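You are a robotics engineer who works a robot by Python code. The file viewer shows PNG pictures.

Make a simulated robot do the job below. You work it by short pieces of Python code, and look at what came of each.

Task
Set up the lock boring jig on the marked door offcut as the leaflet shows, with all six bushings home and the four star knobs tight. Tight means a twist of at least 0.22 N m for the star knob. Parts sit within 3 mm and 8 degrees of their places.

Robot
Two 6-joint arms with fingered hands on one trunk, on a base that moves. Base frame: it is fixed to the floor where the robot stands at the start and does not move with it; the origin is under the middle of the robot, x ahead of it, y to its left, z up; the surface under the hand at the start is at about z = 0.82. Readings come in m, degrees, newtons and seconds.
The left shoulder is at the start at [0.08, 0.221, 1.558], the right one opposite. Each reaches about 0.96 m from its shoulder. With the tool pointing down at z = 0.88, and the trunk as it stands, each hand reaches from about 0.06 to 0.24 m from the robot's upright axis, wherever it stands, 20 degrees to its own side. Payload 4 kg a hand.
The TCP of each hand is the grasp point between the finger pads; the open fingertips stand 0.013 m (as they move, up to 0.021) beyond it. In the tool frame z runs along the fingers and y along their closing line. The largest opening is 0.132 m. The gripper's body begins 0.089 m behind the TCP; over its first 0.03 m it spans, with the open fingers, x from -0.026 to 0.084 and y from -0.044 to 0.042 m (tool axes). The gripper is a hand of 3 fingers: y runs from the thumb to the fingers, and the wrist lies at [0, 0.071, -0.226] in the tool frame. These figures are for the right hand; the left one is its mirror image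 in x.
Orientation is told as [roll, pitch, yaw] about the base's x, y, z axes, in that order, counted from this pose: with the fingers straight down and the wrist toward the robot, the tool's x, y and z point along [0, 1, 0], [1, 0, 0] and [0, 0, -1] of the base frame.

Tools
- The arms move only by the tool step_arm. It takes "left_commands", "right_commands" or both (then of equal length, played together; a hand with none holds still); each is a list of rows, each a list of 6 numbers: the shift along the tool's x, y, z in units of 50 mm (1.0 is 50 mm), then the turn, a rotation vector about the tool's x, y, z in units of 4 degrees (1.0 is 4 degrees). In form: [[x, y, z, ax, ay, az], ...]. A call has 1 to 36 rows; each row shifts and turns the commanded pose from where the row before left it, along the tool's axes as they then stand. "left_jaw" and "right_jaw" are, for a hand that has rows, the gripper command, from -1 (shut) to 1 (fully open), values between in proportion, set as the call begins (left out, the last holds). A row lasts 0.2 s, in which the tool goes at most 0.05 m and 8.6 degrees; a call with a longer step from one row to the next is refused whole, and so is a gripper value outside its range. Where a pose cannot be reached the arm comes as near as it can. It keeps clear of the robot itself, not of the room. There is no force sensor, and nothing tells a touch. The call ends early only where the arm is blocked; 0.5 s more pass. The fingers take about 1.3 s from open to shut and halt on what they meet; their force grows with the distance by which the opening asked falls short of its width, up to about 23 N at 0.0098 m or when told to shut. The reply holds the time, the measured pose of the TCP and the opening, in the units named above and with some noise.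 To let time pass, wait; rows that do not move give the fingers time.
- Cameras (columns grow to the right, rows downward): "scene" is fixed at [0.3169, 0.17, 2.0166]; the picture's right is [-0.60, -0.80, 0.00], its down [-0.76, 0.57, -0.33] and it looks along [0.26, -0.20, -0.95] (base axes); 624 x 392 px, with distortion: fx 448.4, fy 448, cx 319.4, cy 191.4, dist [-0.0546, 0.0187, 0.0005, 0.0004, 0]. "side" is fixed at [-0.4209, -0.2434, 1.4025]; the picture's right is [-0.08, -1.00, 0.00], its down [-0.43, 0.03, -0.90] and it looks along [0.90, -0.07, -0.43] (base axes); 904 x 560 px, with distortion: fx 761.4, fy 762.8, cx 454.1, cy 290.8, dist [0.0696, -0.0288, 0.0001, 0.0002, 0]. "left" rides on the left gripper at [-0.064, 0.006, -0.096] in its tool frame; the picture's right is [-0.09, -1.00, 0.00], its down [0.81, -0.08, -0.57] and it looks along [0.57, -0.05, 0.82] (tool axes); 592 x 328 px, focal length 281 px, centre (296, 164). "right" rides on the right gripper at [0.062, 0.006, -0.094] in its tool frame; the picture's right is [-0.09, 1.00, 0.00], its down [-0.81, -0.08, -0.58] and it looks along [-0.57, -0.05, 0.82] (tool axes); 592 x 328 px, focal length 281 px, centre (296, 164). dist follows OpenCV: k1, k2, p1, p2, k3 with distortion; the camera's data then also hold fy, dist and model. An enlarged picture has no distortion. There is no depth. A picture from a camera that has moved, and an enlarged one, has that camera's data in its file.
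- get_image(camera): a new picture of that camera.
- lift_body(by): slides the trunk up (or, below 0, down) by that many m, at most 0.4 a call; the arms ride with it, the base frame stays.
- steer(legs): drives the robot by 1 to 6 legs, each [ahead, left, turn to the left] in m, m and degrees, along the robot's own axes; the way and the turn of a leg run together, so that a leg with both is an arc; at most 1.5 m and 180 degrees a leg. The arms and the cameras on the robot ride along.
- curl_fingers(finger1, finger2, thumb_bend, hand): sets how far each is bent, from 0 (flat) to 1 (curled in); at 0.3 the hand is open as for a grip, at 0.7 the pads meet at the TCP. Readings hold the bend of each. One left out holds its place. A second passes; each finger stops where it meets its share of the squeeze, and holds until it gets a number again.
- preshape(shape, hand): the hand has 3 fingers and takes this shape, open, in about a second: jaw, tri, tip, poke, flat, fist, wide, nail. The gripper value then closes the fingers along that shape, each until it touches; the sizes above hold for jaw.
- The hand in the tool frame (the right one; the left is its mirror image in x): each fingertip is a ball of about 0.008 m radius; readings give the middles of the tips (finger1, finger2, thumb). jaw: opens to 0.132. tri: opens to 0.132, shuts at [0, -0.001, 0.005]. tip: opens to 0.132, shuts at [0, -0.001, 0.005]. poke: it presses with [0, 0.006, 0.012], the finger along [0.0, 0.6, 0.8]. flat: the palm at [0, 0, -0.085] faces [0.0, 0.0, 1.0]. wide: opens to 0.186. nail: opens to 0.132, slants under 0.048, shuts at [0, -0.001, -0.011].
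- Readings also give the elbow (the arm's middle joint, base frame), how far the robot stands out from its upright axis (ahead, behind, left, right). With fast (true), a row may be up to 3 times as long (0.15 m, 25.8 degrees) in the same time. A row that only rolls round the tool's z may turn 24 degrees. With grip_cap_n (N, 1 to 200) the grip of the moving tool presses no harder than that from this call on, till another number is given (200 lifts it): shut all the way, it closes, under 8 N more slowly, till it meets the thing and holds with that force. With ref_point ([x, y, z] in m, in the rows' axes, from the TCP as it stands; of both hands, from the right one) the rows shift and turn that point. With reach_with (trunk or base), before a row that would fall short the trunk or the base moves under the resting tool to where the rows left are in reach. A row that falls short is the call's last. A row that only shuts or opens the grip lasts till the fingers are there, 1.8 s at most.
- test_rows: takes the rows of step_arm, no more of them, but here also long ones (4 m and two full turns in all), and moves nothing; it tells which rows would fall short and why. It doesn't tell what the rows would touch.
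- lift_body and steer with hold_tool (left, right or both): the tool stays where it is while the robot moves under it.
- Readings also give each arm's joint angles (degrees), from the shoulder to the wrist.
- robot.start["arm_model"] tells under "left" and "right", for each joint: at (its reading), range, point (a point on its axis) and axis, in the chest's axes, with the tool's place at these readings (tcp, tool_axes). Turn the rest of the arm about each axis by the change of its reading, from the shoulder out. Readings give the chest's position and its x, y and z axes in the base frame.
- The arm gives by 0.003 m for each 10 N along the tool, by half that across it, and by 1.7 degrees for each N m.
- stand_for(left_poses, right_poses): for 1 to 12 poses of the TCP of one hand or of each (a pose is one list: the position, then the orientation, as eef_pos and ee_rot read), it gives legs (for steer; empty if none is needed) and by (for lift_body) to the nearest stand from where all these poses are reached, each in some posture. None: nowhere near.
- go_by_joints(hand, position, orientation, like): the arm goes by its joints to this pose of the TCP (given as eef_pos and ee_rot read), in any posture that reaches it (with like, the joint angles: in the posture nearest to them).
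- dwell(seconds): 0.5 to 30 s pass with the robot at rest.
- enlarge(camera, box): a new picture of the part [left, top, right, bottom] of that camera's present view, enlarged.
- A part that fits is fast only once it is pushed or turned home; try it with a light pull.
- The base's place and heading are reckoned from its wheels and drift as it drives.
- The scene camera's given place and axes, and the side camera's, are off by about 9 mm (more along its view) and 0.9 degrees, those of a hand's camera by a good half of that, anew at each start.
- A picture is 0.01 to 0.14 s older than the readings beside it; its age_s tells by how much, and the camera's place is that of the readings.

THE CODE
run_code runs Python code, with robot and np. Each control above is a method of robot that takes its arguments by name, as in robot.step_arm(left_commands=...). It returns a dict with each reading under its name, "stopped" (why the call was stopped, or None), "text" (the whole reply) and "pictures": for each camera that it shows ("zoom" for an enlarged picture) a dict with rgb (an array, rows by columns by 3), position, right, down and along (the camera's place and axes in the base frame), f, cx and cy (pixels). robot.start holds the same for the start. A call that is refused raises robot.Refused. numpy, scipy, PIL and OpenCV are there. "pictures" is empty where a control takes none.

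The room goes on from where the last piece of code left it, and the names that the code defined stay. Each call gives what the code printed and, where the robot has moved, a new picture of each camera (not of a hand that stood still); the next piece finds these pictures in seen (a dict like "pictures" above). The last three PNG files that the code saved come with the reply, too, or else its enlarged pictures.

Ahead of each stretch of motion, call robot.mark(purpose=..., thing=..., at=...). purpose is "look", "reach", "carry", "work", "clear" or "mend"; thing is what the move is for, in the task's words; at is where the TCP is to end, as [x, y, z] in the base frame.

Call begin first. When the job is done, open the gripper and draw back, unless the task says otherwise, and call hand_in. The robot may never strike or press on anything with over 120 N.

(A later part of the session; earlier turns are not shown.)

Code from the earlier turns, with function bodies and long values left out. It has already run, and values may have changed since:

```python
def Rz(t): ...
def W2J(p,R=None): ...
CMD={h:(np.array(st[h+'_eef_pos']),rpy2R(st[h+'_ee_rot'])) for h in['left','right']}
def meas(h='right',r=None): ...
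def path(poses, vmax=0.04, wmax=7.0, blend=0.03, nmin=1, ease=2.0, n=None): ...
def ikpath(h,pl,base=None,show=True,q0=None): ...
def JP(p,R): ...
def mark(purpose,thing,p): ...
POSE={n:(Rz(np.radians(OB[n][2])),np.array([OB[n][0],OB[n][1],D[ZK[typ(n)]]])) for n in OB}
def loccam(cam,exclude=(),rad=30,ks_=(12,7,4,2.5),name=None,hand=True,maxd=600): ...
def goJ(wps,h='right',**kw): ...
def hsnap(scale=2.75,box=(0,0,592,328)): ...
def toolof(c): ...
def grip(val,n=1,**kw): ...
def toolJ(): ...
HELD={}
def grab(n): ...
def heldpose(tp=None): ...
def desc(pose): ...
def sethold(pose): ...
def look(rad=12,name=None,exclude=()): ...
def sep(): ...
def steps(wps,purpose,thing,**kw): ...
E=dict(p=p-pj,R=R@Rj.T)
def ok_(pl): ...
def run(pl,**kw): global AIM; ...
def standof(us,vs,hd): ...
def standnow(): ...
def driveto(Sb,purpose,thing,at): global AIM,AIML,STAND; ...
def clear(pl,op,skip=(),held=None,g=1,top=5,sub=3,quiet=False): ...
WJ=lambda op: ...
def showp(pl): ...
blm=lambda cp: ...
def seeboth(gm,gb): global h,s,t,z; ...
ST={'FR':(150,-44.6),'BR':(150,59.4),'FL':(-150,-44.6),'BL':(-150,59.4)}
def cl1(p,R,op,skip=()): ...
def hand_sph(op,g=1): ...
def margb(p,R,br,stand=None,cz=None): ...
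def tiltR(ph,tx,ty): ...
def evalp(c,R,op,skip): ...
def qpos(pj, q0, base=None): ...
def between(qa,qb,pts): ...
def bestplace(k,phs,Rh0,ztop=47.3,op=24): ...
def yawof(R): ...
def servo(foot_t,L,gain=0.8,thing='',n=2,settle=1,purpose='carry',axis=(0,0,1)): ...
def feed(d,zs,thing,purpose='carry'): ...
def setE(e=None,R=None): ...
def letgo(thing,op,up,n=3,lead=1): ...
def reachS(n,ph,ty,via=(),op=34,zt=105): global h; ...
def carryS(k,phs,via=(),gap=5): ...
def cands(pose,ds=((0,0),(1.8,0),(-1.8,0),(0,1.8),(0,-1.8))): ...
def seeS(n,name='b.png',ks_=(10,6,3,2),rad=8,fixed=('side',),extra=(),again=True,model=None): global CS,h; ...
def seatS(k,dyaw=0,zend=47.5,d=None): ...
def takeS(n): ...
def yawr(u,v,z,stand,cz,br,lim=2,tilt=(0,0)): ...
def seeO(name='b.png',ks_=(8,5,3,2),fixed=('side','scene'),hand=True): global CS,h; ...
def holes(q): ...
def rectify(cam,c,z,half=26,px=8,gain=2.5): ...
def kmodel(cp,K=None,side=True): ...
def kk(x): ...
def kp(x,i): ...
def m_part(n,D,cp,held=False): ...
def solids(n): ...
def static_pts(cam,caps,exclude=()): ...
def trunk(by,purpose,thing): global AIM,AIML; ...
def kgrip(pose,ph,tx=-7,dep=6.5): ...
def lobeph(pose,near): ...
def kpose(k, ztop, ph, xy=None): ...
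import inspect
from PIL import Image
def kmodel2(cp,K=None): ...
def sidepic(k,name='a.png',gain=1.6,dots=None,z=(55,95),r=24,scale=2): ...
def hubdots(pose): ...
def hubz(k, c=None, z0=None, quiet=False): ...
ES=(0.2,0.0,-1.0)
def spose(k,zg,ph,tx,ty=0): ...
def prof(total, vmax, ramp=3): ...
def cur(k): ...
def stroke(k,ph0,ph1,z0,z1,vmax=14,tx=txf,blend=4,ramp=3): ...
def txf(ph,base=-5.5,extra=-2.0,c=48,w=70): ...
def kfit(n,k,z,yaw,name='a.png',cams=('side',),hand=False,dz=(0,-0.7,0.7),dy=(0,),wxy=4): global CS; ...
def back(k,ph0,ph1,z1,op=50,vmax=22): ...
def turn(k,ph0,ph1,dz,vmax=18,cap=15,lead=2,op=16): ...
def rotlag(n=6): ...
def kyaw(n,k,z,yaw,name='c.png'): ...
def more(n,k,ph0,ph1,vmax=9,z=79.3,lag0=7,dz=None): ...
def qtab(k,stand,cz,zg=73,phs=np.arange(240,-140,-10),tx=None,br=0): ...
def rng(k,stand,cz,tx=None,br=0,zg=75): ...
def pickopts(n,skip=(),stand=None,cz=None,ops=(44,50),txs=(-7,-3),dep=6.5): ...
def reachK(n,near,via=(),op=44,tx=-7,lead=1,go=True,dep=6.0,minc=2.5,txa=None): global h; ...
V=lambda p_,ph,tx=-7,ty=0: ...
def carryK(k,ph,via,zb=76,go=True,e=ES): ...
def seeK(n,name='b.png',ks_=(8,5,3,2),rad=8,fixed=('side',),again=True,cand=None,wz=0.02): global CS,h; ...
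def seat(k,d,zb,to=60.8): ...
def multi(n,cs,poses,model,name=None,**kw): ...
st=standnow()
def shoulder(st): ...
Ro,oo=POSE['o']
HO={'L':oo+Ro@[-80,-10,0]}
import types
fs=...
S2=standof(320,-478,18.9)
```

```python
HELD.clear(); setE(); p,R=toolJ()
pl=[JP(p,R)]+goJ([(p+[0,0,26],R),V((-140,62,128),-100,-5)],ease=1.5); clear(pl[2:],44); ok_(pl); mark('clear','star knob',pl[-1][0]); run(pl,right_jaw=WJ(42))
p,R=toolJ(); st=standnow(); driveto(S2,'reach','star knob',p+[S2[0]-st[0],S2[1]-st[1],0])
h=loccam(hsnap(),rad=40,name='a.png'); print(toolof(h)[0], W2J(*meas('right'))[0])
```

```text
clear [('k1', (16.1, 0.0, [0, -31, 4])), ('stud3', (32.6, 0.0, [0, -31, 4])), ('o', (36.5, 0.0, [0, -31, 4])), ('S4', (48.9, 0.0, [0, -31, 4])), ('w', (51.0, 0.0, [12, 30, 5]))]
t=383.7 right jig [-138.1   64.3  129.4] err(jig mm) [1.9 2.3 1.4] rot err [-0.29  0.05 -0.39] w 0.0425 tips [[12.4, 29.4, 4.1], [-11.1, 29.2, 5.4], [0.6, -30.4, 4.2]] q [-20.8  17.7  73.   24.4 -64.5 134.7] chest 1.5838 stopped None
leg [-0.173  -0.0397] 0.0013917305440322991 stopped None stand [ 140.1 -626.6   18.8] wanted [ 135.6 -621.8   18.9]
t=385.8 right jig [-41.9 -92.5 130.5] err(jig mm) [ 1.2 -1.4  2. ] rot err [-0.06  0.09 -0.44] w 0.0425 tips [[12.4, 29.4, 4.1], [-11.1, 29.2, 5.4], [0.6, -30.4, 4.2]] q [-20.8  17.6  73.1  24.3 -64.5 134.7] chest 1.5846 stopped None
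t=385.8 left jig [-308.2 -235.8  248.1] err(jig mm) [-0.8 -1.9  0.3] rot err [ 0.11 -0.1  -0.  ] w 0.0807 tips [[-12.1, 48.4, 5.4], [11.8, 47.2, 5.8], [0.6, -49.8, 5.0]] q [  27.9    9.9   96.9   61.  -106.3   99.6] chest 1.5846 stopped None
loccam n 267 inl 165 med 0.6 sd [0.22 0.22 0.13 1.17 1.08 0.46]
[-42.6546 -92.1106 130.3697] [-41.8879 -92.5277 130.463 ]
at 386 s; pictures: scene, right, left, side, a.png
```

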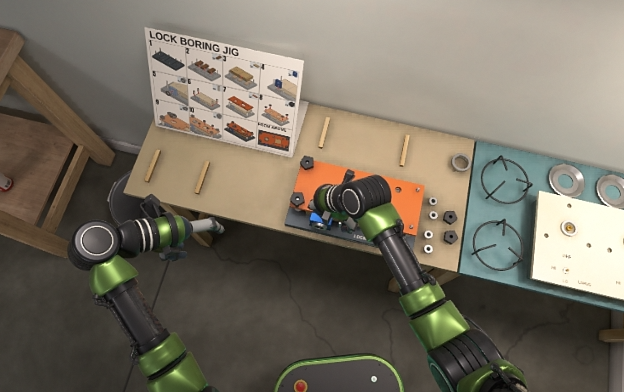

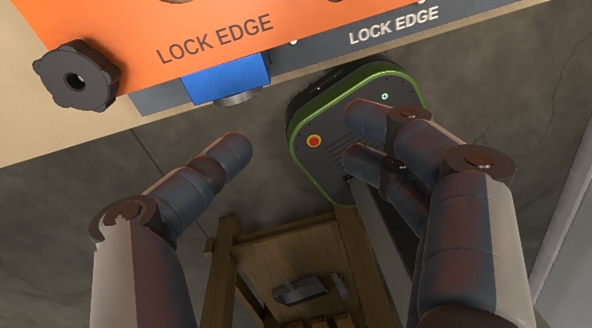

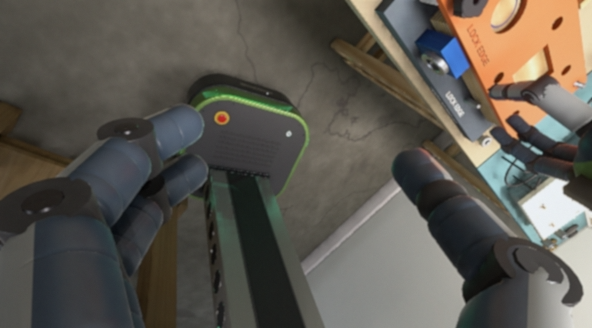

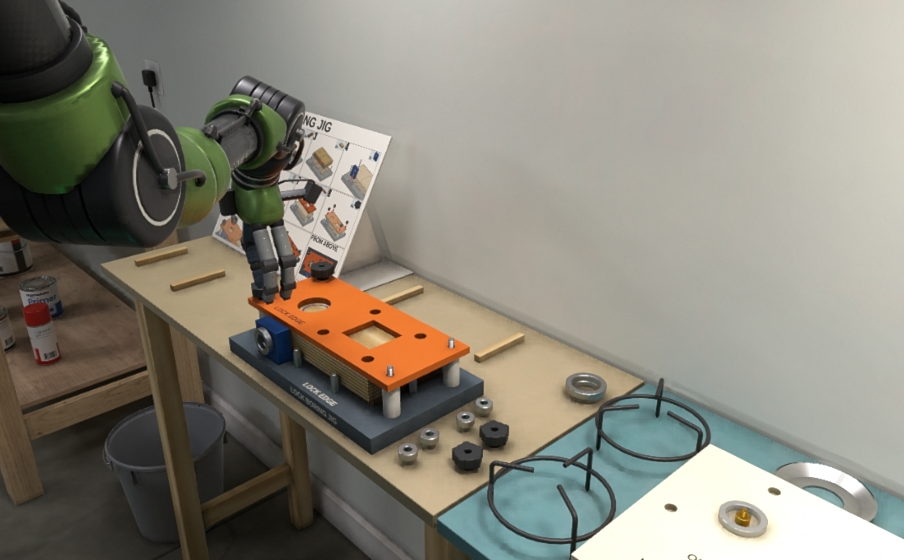

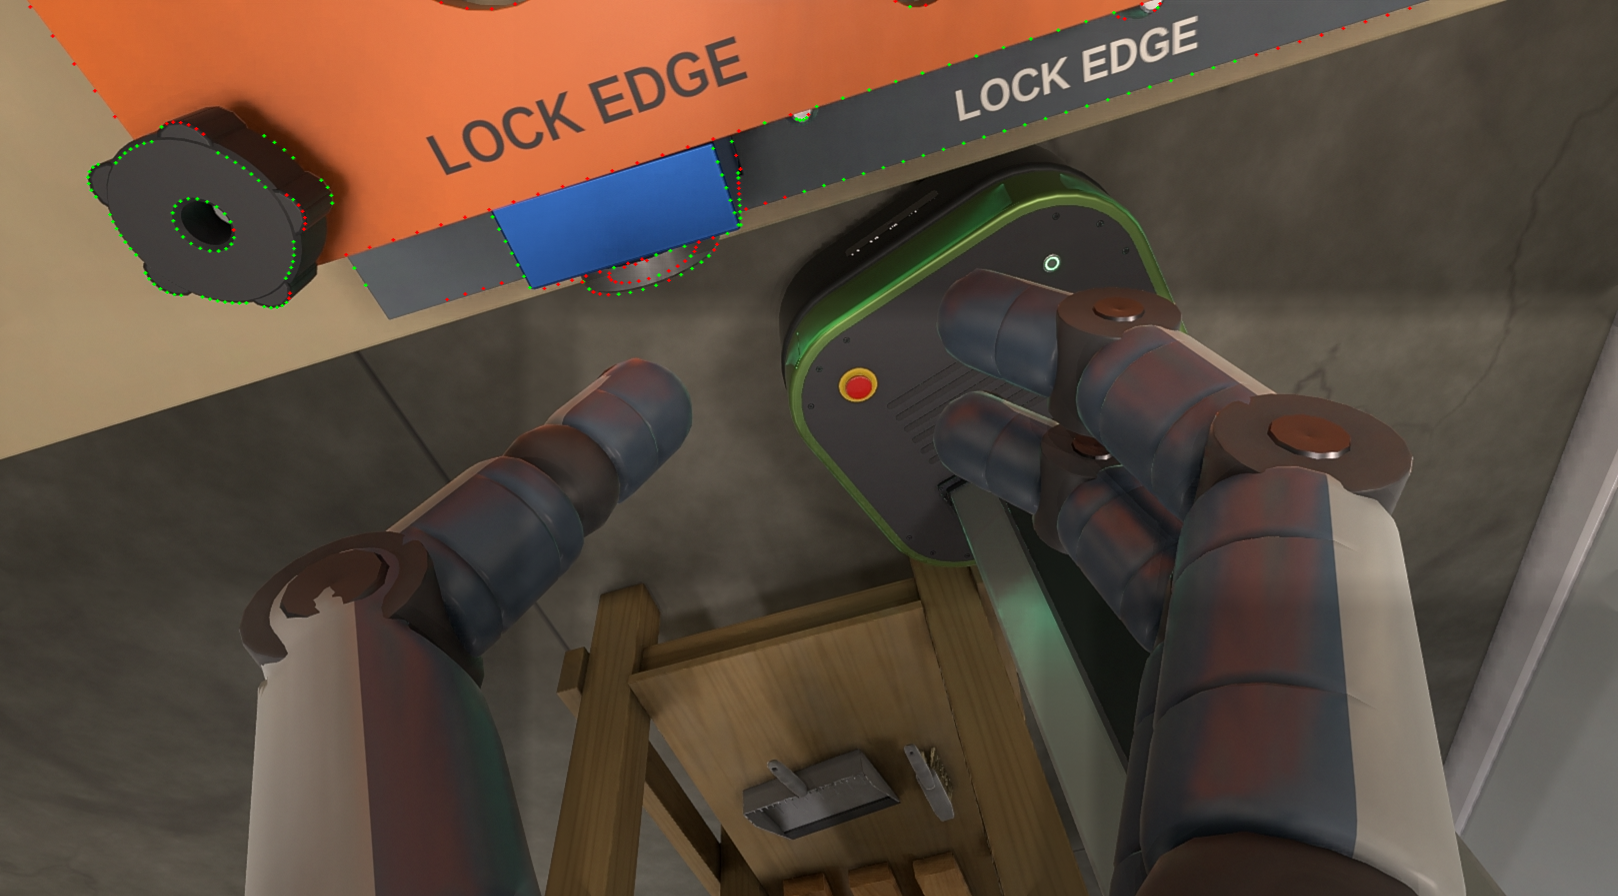

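```python
def overK(n,near,via=(),op=42,tx=-4,dep=6.0,up=22,lead=0,go=True):
    global h,PG
    p,R=toolJ(); ph=lobeph(POSE[n],near); pg,Rg=kgrip(POSE[n],ph,tx,dep); PG=(pg,Rg)
    pl=[JP(p,R)]*lead+goJ(list(via)+[(pg+[0,0,66],Rg),(pg+[0,0,up],Rg)],ease=2.0); pl+=[pl[-1]]; ikpath('right',pl); a=clear(pl[lead+1:],op,top=4); assert a[0][1][0]>4; ok_(pl)
    if not go: showp(pl); return
    mark('reach','star knob',JP(*PG)[0]); run(pl,right_jaw=WJ(op)); h=look(rad=20,name='a.png')
setE(); overK('k2',-90,via=[V((195,-42,112),-91,-4)])
```

```text
right 13 rows; q min [-20.  10.  55.  25. -83.  79.] max [ 19.  18.  81.  38. -65. 133.] step 8.0 unreach 0
clear [('pot2', (10.5, 10.0, [12, 42, -24])), ('k2', (10.6, 11.0, [0, -30, 4])), ('b2', (15.6, 11.0, [0, -30, 4])), ('stud0', (24.6, 5.7, [0, -30, 4]))]
t=389.3 right jig [267.7 -26.7  19.7] err(jig mm) [-0.1 -1.1  0.8] rot err [-0.2  0.  -0.3] w 0.0425 tips [[12.4, 29.4, 4.1], [-11.1, 29.2, 5.4], [0.6, -30.4, 4.2]] q [ 18.7  15.5  56.9  37.4 -75.6  80. ] chest 1.5848 stopped None
loccam n 356 inl 298 med 0.35 sd [0.09 0.11 0.07 0.81 0.64 0.32]
tool (vision) [266.01 -26.95  18.88] y-heading -90.15 z [ 0.0702 -0.0037 -0.9975] E [-1.58 -0.98 -0.97] [-0.08 -0.1   0.28]
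at 389 s; pictures: scene, right, side, a.png
```

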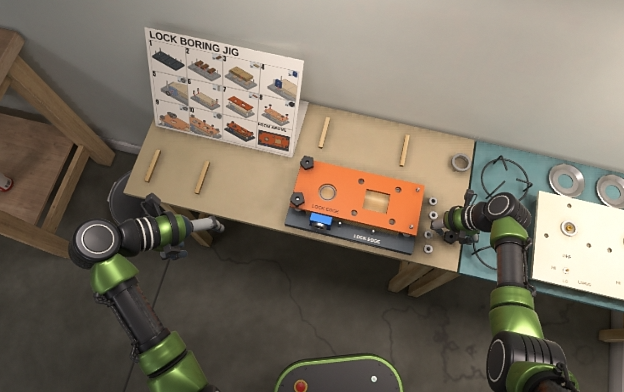

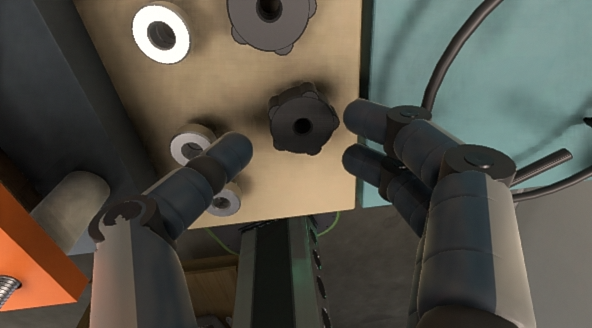

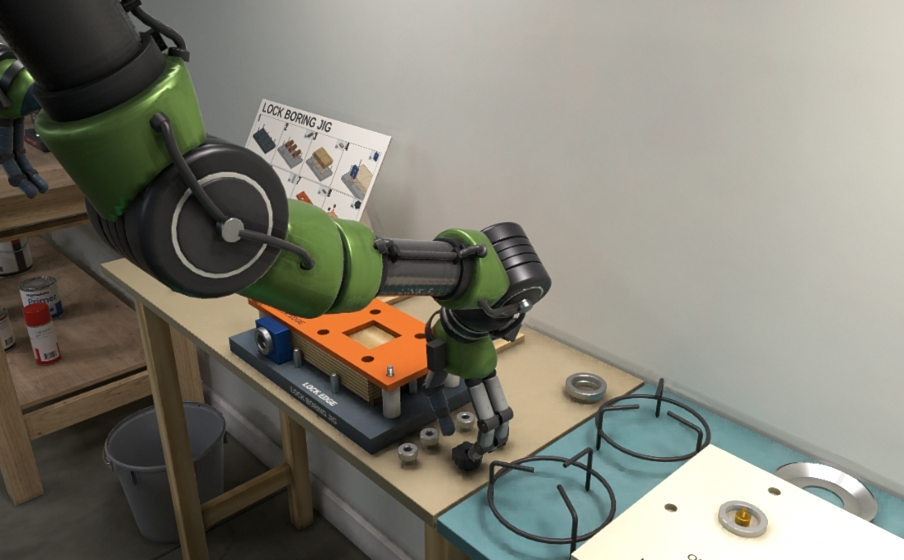

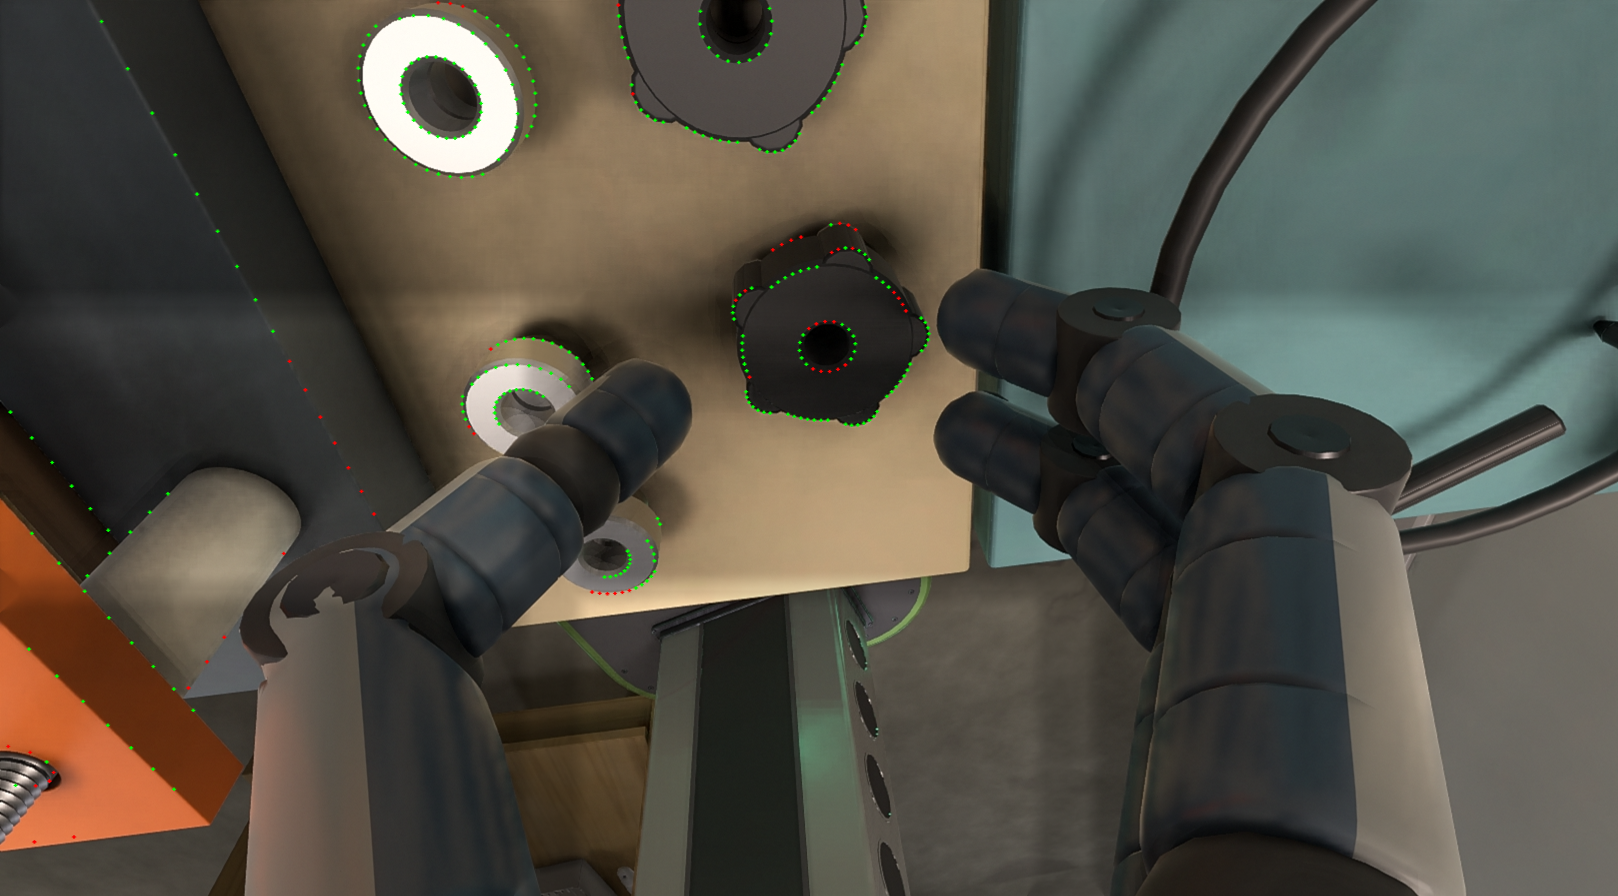

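```python
def takeK(n,op=42,d=(0,0,0),minc=2.0):
    p,R=toolJ(); pg,Rg=PG; pg=pg+np.array(d); up=p[2]-pg[2]; e=p-pg; e[2]=0
    W=[(pg+e*f+[0,0,z],Rg) for f,z in((0.35,up-5),(0.1,up*0.5),(0.1,4),(0.1,0),(0.1,0))]
    a=clear([JP(*w) for w in W],op,top=4); assert a[0][1][0]>minc
    steps(W,'reach','star knob'); grip(WJ(16),1,grip_cap_n=15); print('sep',sep())
    q=seeK(n,name='b.png'); POSE[n]=q; grab(n); print(HELD['t'].round(2)); return q
q=takeK('k2',d=(0.5,0,0))
```

```text
clear [('k2', (2.4, 2.0, [12, 29, 5])), ('b2', (3.1, 4.0, [0, -37, -8])), ('pot2', (5.4, 4.0, [12, 46, -41])), ('table', (5.6, 4.0, [0, -30, 4]))]
t=390.5 right jig [269.7 -23.9  -3.5] err(jig mm) [ 1.7  1.9 -0.4] rot err [ 0.1  -0.   -0.48] w 0.0425 tips [[12.4, 29.4, 4.1], [-11.1, 29.2, 5.4], [0.6, -30.4, 4.2]] q [ 19.   18.1  49.   38.5 -71.3  76.1] chest 1.5848 stopped None
t=391.6 right jig [269.8 -24.1  -3.7] err(jig mm) [ 1.8  1.7 -0.6] rot err [ 0.2  -0.   -0.47] w 0.0292 tips [[12.4, 19.9, 4.0], [-12.2, 21.9, 5.3], [-0.2, -21.1, 3.2]] q [ 19.   18.1  49.   38.5 -71.3  76.1] chest 1.5848 stopped None
sep 42.0
loccam n 245 inl 211 med 0.36 sd [0.1  0.07 0.07 0.57 0.88 0.29]
tool (vision) [268.39 -23.58  -2.57] y-heading -90.2 z [ 0.0701  0.002  -0.9975] E [-1.26  1.25 -0.38] [ 0.05 -0.12  0.17]
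[0.66, 0.66, 0.63, 0.47, 0.38]
k2 at [269.72 -25.39  -0.25] tilt/yaw(deg about u,v,z) [ 0.58 -0.18  2.13] ['55/90 med 0.55', '41/60 med 0.51'] sd [0.02 0.02 0.03 2.24 3.3  3.28]
bottom [269.79 -25.17 -22.25]
[-1.8   1.5  -2.23]
at 392 s; pictures: scene, right, side, b.png
```

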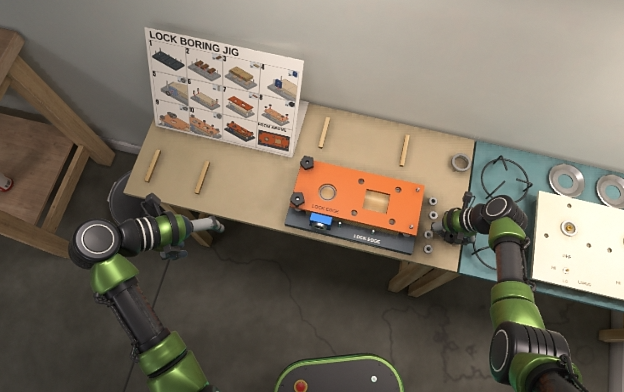

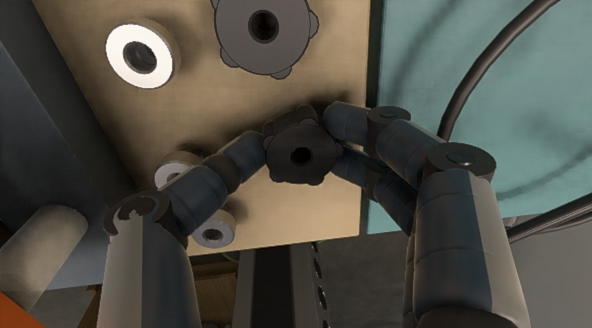

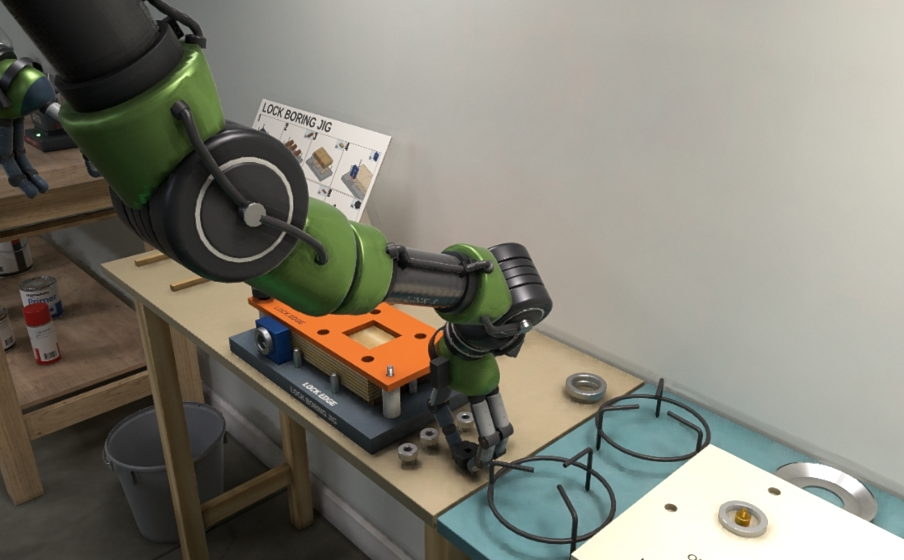

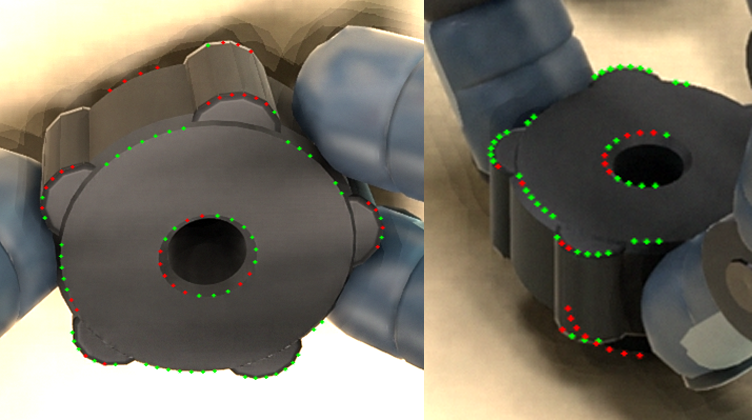

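```python
st=standnow(); phs=np.arange(240,-180,-2)
def txf(ph,base=-5.5,extra=-2.3,c=22,w=70): return base+extra*np.exp(-((ph-c)/w)**2)
rng('FR',st,1.5848,zg=79); rng('FR',st,1.5848,zg=72)
def carryK(k,ph,via,zb=76,go=True,e=ES,wmax=8,lift=62):
    n=HELD['n']; p,R=toolJ(); up=[JP(p+[0,0,d],R) for d in(3,12)]; sv=CMD['right']
    pe,Re=kpose(k,zb+22,ph)
    CMD['right']=up[-1]; pl=up+goJ([(p+[0,0,lift],R)]+list(via)+[(pe+[0,0,22],Re),(pe,Re)],ease=1.5,wmax=wmax); CMD['right']=sv; pl+=[pl[-1]]
    ikpath('right',pl); a=clear(pl[2:],30,held=n); assert a[0][1][0]>2; ok_(pl)
    if not go: showp(pl); return
    de=np.array(e)-E['p']; pl=[(lambda pr:JP(pr[0]-de*min(1,i/(len(pl)-5)),pr[1]))(W2J(*a)) for i,a in enumerate(pl)]
    mark('carry','star knob',pl[-1][0]); run(pl,fast=wmax>8.5); setE(e,E['R']); POSE[n]=heldpose()
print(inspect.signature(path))
via=[V((258,-28,88),-62,-9),V((232,-33,116),0,-20),V((200,-38,122),62,-18),V((170,-42,122),128,-8)]
carryK('FR',186,via,go=False,wmax=13,lift=50)
Image.fromarray(np.zeros((8,8,3),np.uint8)).save('a.png')
```

```text
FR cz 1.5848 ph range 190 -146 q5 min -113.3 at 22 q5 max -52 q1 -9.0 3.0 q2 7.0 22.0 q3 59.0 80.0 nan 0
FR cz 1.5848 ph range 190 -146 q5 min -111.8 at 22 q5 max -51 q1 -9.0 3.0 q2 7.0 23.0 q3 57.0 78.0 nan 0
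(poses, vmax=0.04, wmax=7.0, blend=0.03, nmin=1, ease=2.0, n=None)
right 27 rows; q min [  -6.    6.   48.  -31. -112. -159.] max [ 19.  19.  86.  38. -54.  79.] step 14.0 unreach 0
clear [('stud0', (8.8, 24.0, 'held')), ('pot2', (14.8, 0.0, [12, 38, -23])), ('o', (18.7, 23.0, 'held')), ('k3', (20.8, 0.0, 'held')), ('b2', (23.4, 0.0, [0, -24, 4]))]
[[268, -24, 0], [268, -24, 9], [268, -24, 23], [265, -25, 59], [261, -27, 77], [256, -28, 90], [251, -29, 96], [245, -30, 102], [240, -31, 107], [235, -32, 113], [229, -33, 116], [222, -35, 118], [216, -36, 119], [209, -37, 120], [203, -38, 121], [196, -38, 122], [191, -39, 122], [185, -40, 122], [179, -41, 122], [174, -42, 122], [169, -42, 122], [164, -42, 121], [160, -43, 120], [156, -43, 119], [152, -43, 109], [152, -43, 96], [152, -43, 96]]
at 392 s; pictures: scene, side, a.png
```

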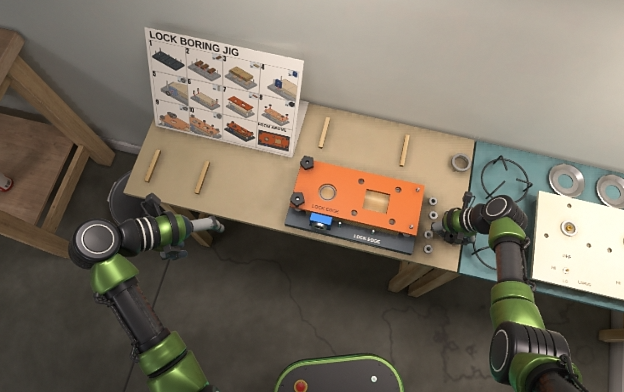

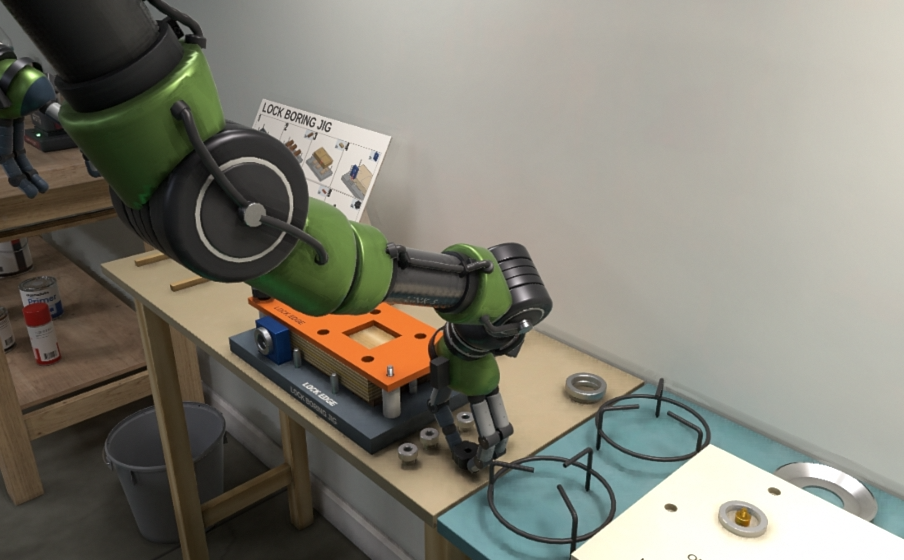

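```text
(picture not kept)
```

```python
carryK('FR',186,via,go=True,wmax=13,lift=50,e=(-1.3,0.2,-0.5))
print(desc(POSE['k2'])); q=seeK('k2'); c,im=sidepic('FR',dots=hubdots(q),scale=2.2,z=(55,100))
```

```text
right 27 rows; q min [  -6.    6.   48.  -31. -112. -159.] max [ 19.  19.  86.  38. -54.  79.] step 14.0 unreach 0
clear [('stud0', (8.8, 24.0, 'held')), ('pot2', (14.8, 0.0, [12, 38, -23])), ('o', (18.7, 23.0, 'held')), ('k3', (20.8, 0.0, 'held')), ('b2', (23.4, 0.0, [0, -24, 4]))]
t=397.6 right jig [153.3 -42.2  96.9] err(jig mm) [ 1.6 -0.2  1.1] rot err [-0.17  0.13 -0.22] w 0.0282 tips [[11.9, 18.6, 4.8], [-12.5, 20.3, 5.3], [0.2, -21.3, 3.3]] q [  -4.2    5.4   83.6  -11.8  -54.5 -158.7] chest 1.5824 stopped None
at [150.  -44.6  98. ] tilt/yaw(deg about u,v,z) [ -0.    -0.   -81.67]
loccam n 385 inl 279 med 0.36 sd [0.05 0.15 0.09 0.65 0.37 0.28]
tool (vision) [150.69 -41.66  96.04] y-heading -173.69 z [-0.002  -0.0731 -0.9973] E [-2.24  1.61 -0.12] [-0.27 -0.03  0.42]
[0.59, 0.55, 0.55, 0.55, 0.55]
k2 at [148.12 -43.28  97.08] tilt/yaw(deg about u,v,z) [ -0.24   0.83 -81.45] ['40/79 med 0.64', '37/50 med 0.43'] sd [0.05 0.03 0.05 3.53 2.19 3.57]
bottom [147.84 -43.15  75.08]
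at 398 s; pictures: scene, right, side, b.png, a.png
```

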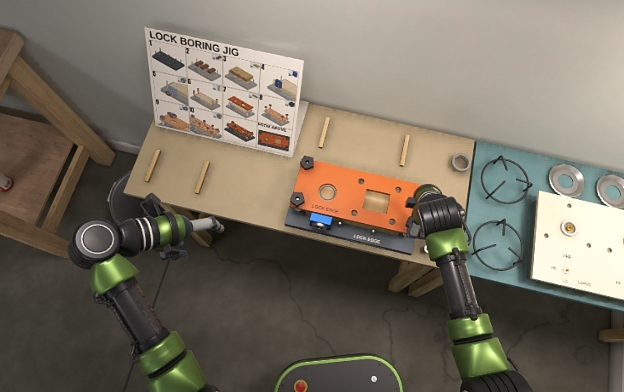

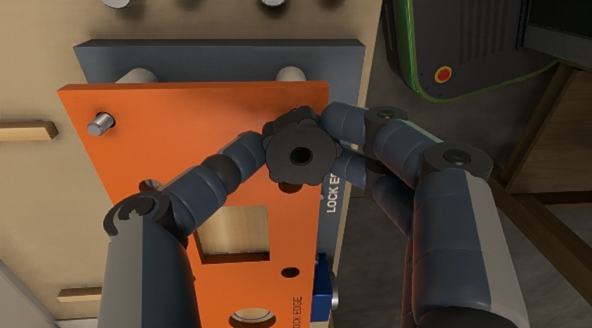

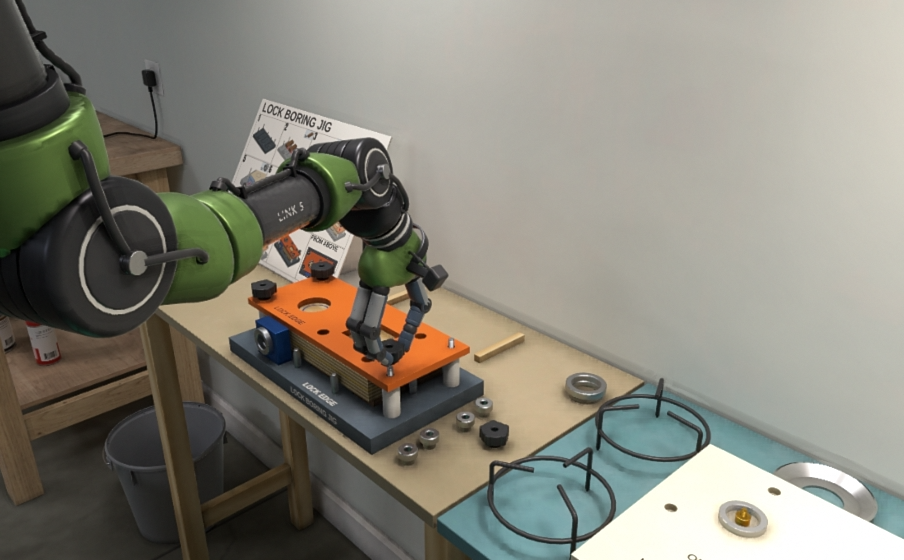

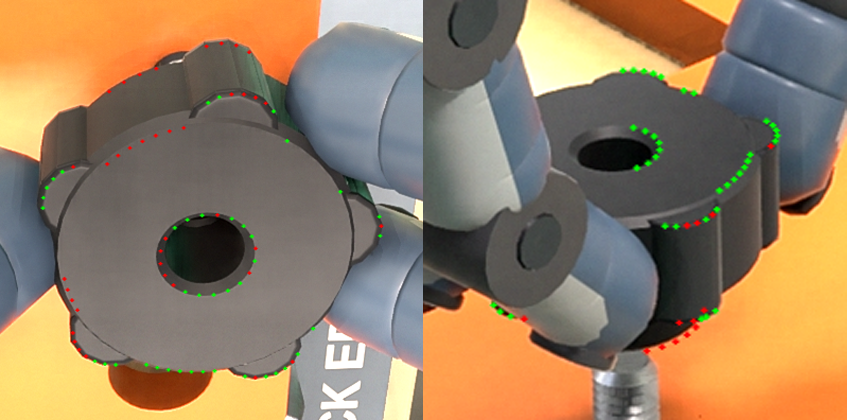

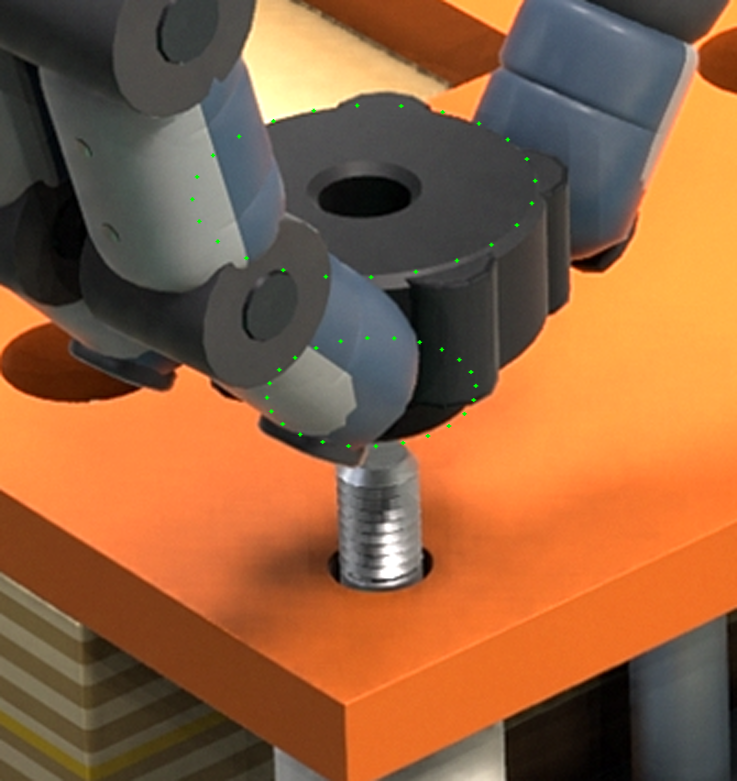

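```python
sethold(q); seat('FR',(1.8,-1.2),75.4,to=61.0)
c,im=sidepic('FR',scale=2.2); hubz('FR',c); print(sep()); q=kfit('k2','FR',84.6,-81.5,name='b.png')
```

```text
in hand [-2.74  1.4  -0.91] [-127.4 -122.4   -5. ]
t=399.8 right jig [154.8 -43.3  82.4] err(jig mm) [ 2.3 -0.4  0.7] rot err [ 0.25  0.05 -0.67] w 0.028 tips [[12.6, 18.8, 3.9], [-12.5, 20.3, 5.3], [0.2, -21.3, 3.3]] q [  -4.     5.5   81.1  -12.   -52.2 -158.2] chest 1.5825 stopped None
hub bottom z 56.70 (score 9)
40.849999999999994
[0.76, 0.75, 0.75]
k2 at [150.05 -44.56  84.52] tilt/yaw(deg about u,v,z) [  0.05  -0.04 -81.27] ['38/51 med 0.38'] sd [0.2  0.16 0.15 2.82 2.56 8.18]
at 400 s; pictures: scene, right, side, a.png, b.png
```

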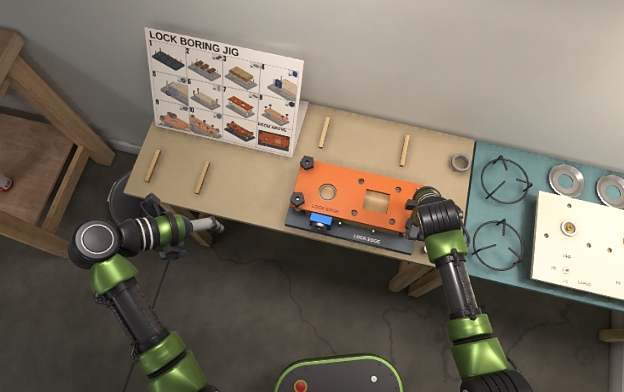

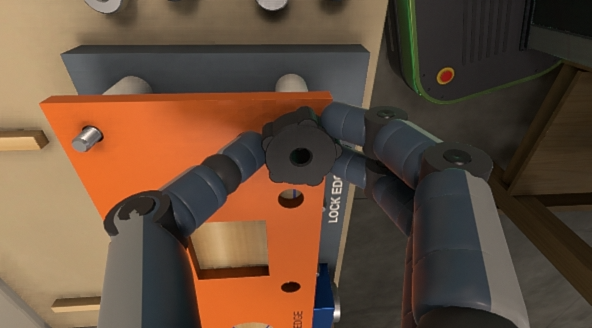

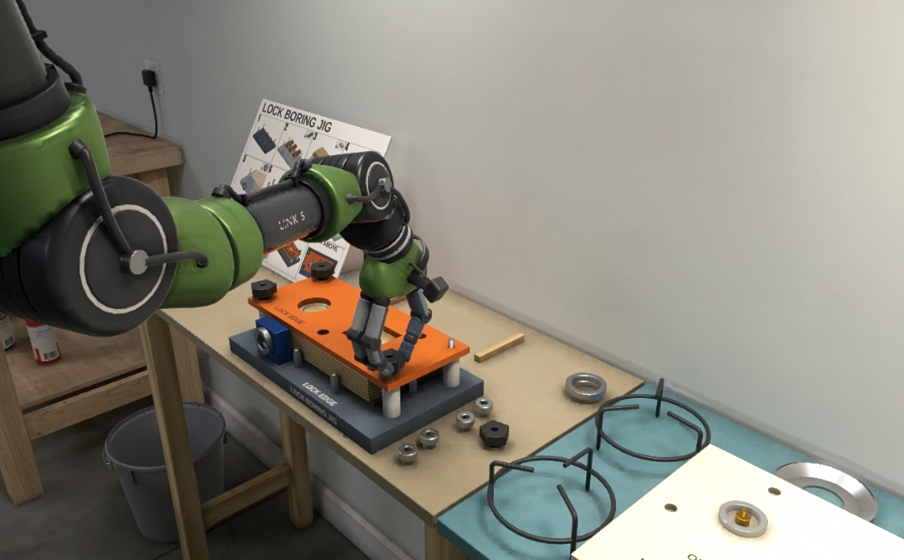

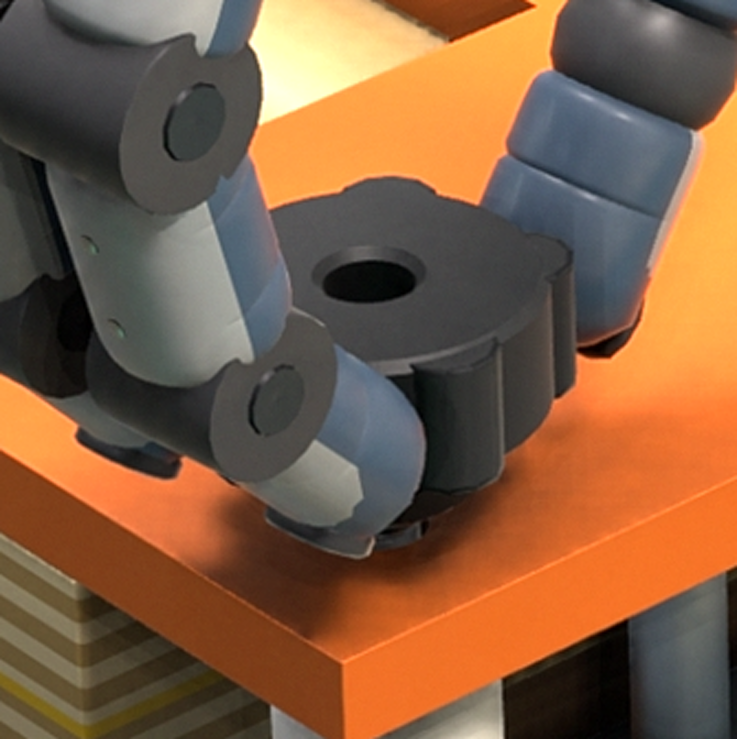

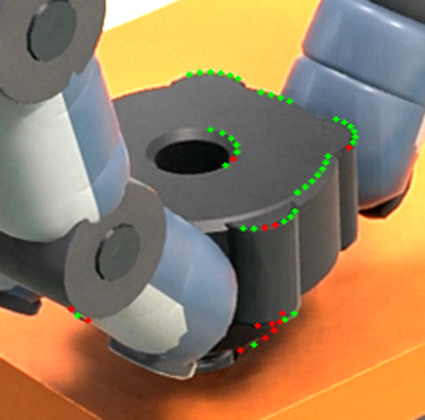

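```python
HELD.clear(); ES=(-2.2,1.0,-0.5); setE(ES); GC0=np.array([0.4,0.8,5.0]); GC=np.array([-2.0,0.9,5.0]); g,ph=cur('FR'); print(g,ph)
W=stroke('FR',186,-102,g[2],g[2]-1.3,vmax=15,tx=txf,blend=6); pl=[JP(*a) for a in W]; ikpath('right',pl); clear(pl,30,skip=('k2',),top=4)
r=steps(W,'work','star knob',fast=True)
q=kfit('k2','FR',83.5,-81.3-288+3,name='a.png',dy=(0,6)); zt=q[1][2]; y=kyaw('k2','FR',zt,-102+90+3); print('lag',y-(-102+90))
```

```text
[150.6332 -44.912   76.3511] -174.0
right 22 rows; q min [  -8.    6.   59.  -34. -113. -152.] max [  3.  22.  80.  34. -53. 111.] step 16.0 unreach 0
clear [('o', (7.7, 9.7, [0, -24, 4])), ('stud0', (13.0, 11.3, [0, -24, 4])), ('w', (17.9, 18.3, [0, -24, 4])), ('S1', (20.5, 11.3, [0, -24, 4]))]
t=404.8 right jig [150.6 -42.6  81.6] err(jig mm) [ 1.6 -0.3  1.6] rot err [-0.56  0.22 -0.22] w 0.027 tips [[12.9, 18.8, 5.0], [-12.5, 20.3, 5.3], [0.9, -20.9, 2.5]] q [  2.6  10.8  74.6  32.2 -70.8 111.7] chest 1.5844 stopped None
[0.7, 0.67, 0.67, 0.64, 0.64, 0.63]
k2 at [150.06 -44.51  83.41] tilt/yaw(deg about u,v,z) [-1.33  0.2  -6.12] ['25/37 med 0.53'] sd [ 0.2   0.17  0.18  5.48  4.03 14.42]
knob yaw -9.1 lag -0.1 score 0.63 [150.6 -45.2  84.9]
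lag 2.9353546611265386
at 405 s; pictures: scene, right, side, a.png, c.png
```

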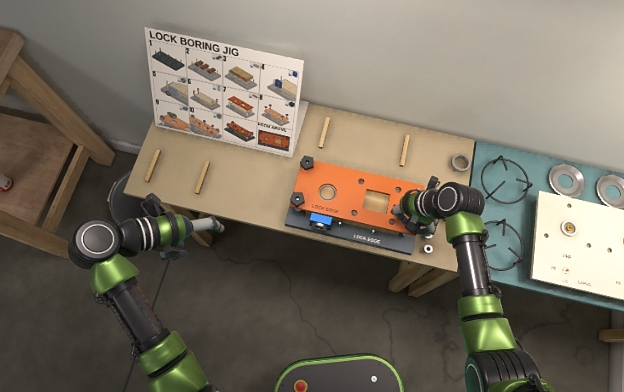

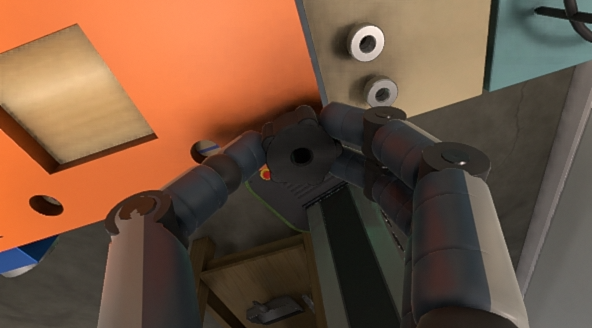

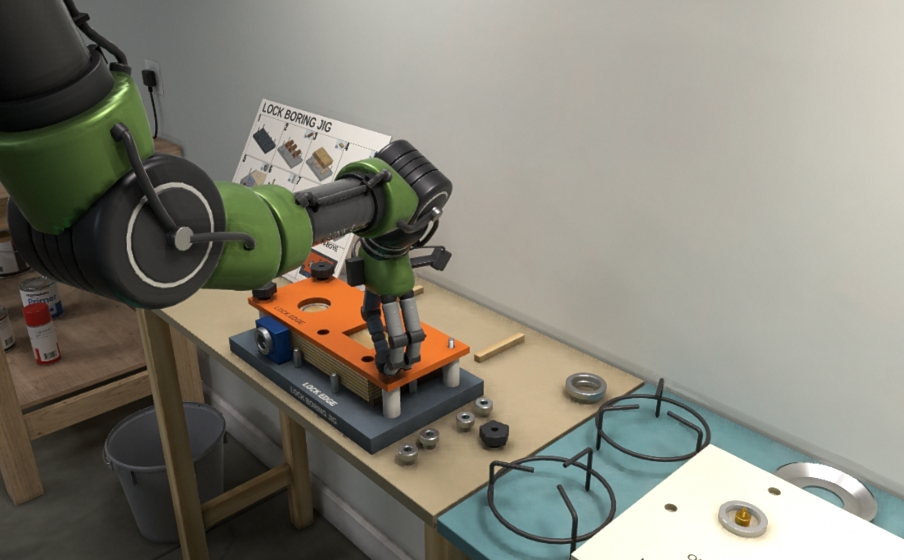

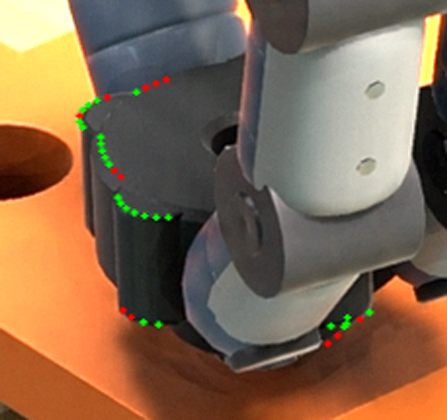

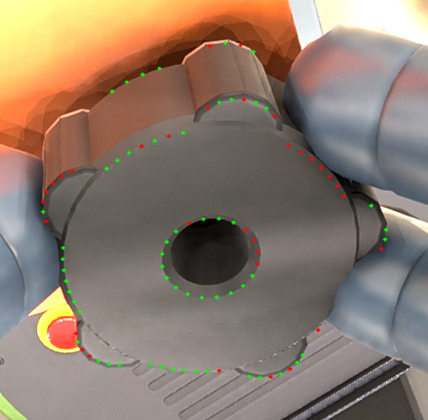

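```python
GC=GC0.copy(); zt=83.5; ZS=[]; yk=-7
for i in range(4):
    back('FR',-102,187,zt-6.8)
    turn('FR',187,-102,1.3,vmax=18)
    q=kfit('k2','FR',zt-1.0,yk,name='a.png',dy=(0,6)); ZS.append(round(float(q[1][2]),2)); yk=np.degrees(np.arctan2(q[0][1,0],q[0][0,0])); assert abs(q[1][2]-(zt-1.0))<0.5 and abs(yk+6)<12; zt-=1.0
y=kyaw('k2','FR',zt,-102+90+3); print('lag',y-(-102+90),ZS)
```

```text
t=410.0 right jig [151.6 -44.   82.4] err(jig mm) [ 2.1 -0.7  0.8] rot err [ 0.11  0.01 -0.26] w 0.0501 tips [[11.9, 33.4, 5.3], [-11.4, 32.4, 4.6], [0.3, -33.9, 3.8]] q [  -4.3    6.5   80.1  -11.5  -53.6 -159.5] chest 1.5842 stopped None
t=415.2 right jig [149.4 -44.5  81.3] err(jig mm) [0.7 0.2 1. ] rot err [-0.58  0.12 -0.22] w 0.0249 tips [[11.8, 18.9, 5.2], [-13.0, 19.6, 5.4], [0.0, -22.1, 3.8]] q [  2.6  10.4  75.1  32.2 -70.8 111.6] chest 1.584 stopped None
[0.63, 0.58, 0.58, 0.53, 0.48, 0.48]
k2 at [149.91 -45.92  82.44] tilt/yaw(deg about u,v,z) [ 1.3   0.05 -2.63] ['22/35 med 0.51'] sd [0.2  0.16 0.16 3.29 3.03 9.84]
t=420.0 right jig [152.9 -44.2  82.6] err(jig mm) [ 3.4 -0.8  2. ] rot err [ 0.13 -0.18 -0.25] w 0.0503 tips [[11.1, 33.2, 5.3], [-12.0, 32.7, 5.2], [-0.5, -34.5, 3.9]] q [  -4.2    6.5   80.   -11.5  -53.5 -159.6] chest 1.5834 stopped None
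t=425.4 right jig [152.3 -44.   80.1] err(jig mm) [3.6 0.8 0.8] rot err [-0.14 -0.17 -0.27] w 0.0263 tips [[12.2, 18.0, 5.1], [-11.3, 19.9, 5.1], [0.1, -21.6, 2.8]] q [  2.4  10.2  75.3  31.7 -70.4 111.7] chest 1.5843 stopped None
[0.71, 0.65, 0.65, 0.59, 0.59, 0.59]
k2 at [149.98 -44.56  81.74] tilt/yaw(deg about u,v,z) [ 0.14 -0.49 -4.99] ['25/35 med 0.46'] sd [0.2  0.15 0.16 3.52 2.99 8.25]
t=430.3 right jig [152.4 -44.1  79.4] err(jig mm) [ 3.  -0.7 -0.2] rot err [ 0.11  0.01 -0.26] w 0.0506 tips [[12.2, 32.7, 5.4], [-11.7, 34.1, 5.8], [0.3, -34.5, 3.2]] q [  -4.3    6.5   79.7  -11.6  -53.1 -159.4] chest 1.5844 stopped None
t=435.7 right jig [152.5 -42.5  79.5] err(jig mm) [3.9 2.2 1.2] rot err [-0.31 -0.04 -0.19] w 0.0286 tips [[11.8, 18.2, 3.9], [-11.4, 19.8, 4.6], [-0.1, -22.8, 3.5]] q [  2.6  10.4  74.6  32.  -70.4 111.4] chest 1.5832 stopped None
[0.76, 0.74, 0.69, 0.69, 0.64, 0.61]
k2 at [149.99 -44.57  80.67] tilt/yaw(deg about u,v,z) [-0.07 -0.03 -5.52] ['28/37 med 0.43'] sd [ 0.2   0.16  0.16  3.1   2.7  11.84]
t=440.5 right jig [153.2 -42.8  79.5] err(jig mm) [3.7 0.6 0.9] rot err [ 0.11  0.01 -0.26] w 0.0502 tips [[12.4, 32.6, 5.0], [-11.8, 31.8, 5.2], [-0.2, -33.9, 3.9]] q [  -4.1    6.6   79.4  -11.5  -52.9 -159.7] chest 1.5853 stopped None
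t=445.9 right jig [151.6 -43.4  76.9] err(jig mm) [ 2.9  1.3 -0.4] rot err [-0.15  0.24 -0.18] w 0.0263 tips [[11.6, 18.7, 3.9], [-12.6, 20.3, 5.4], [0.4, -22.9, 3.9]] q [  2.7  10.4  74.4  32.2 -70.  111.1] chest 1.5845 stopped None
[0.74, 0.74, 0.73, 0.73, 0.59, 0.52]
k2 at [149.95 -44.56  79.72] tilt/yaw(deg about u,v,z) [-0.09 -0.65 -2.47] ['23/31 med 0.39'] sd [ 0.21  0.16  0.17  3.54  3.03 10.54]
knob yaw -5.6 lag 3.4 score 0.67 [149.6 -44.2  80.8]
lag 6.42042439241574 [82.44, 81.74, 80.67, 79.72]
at 446 s; pictures: scene, right, side, a.png, c.png
```

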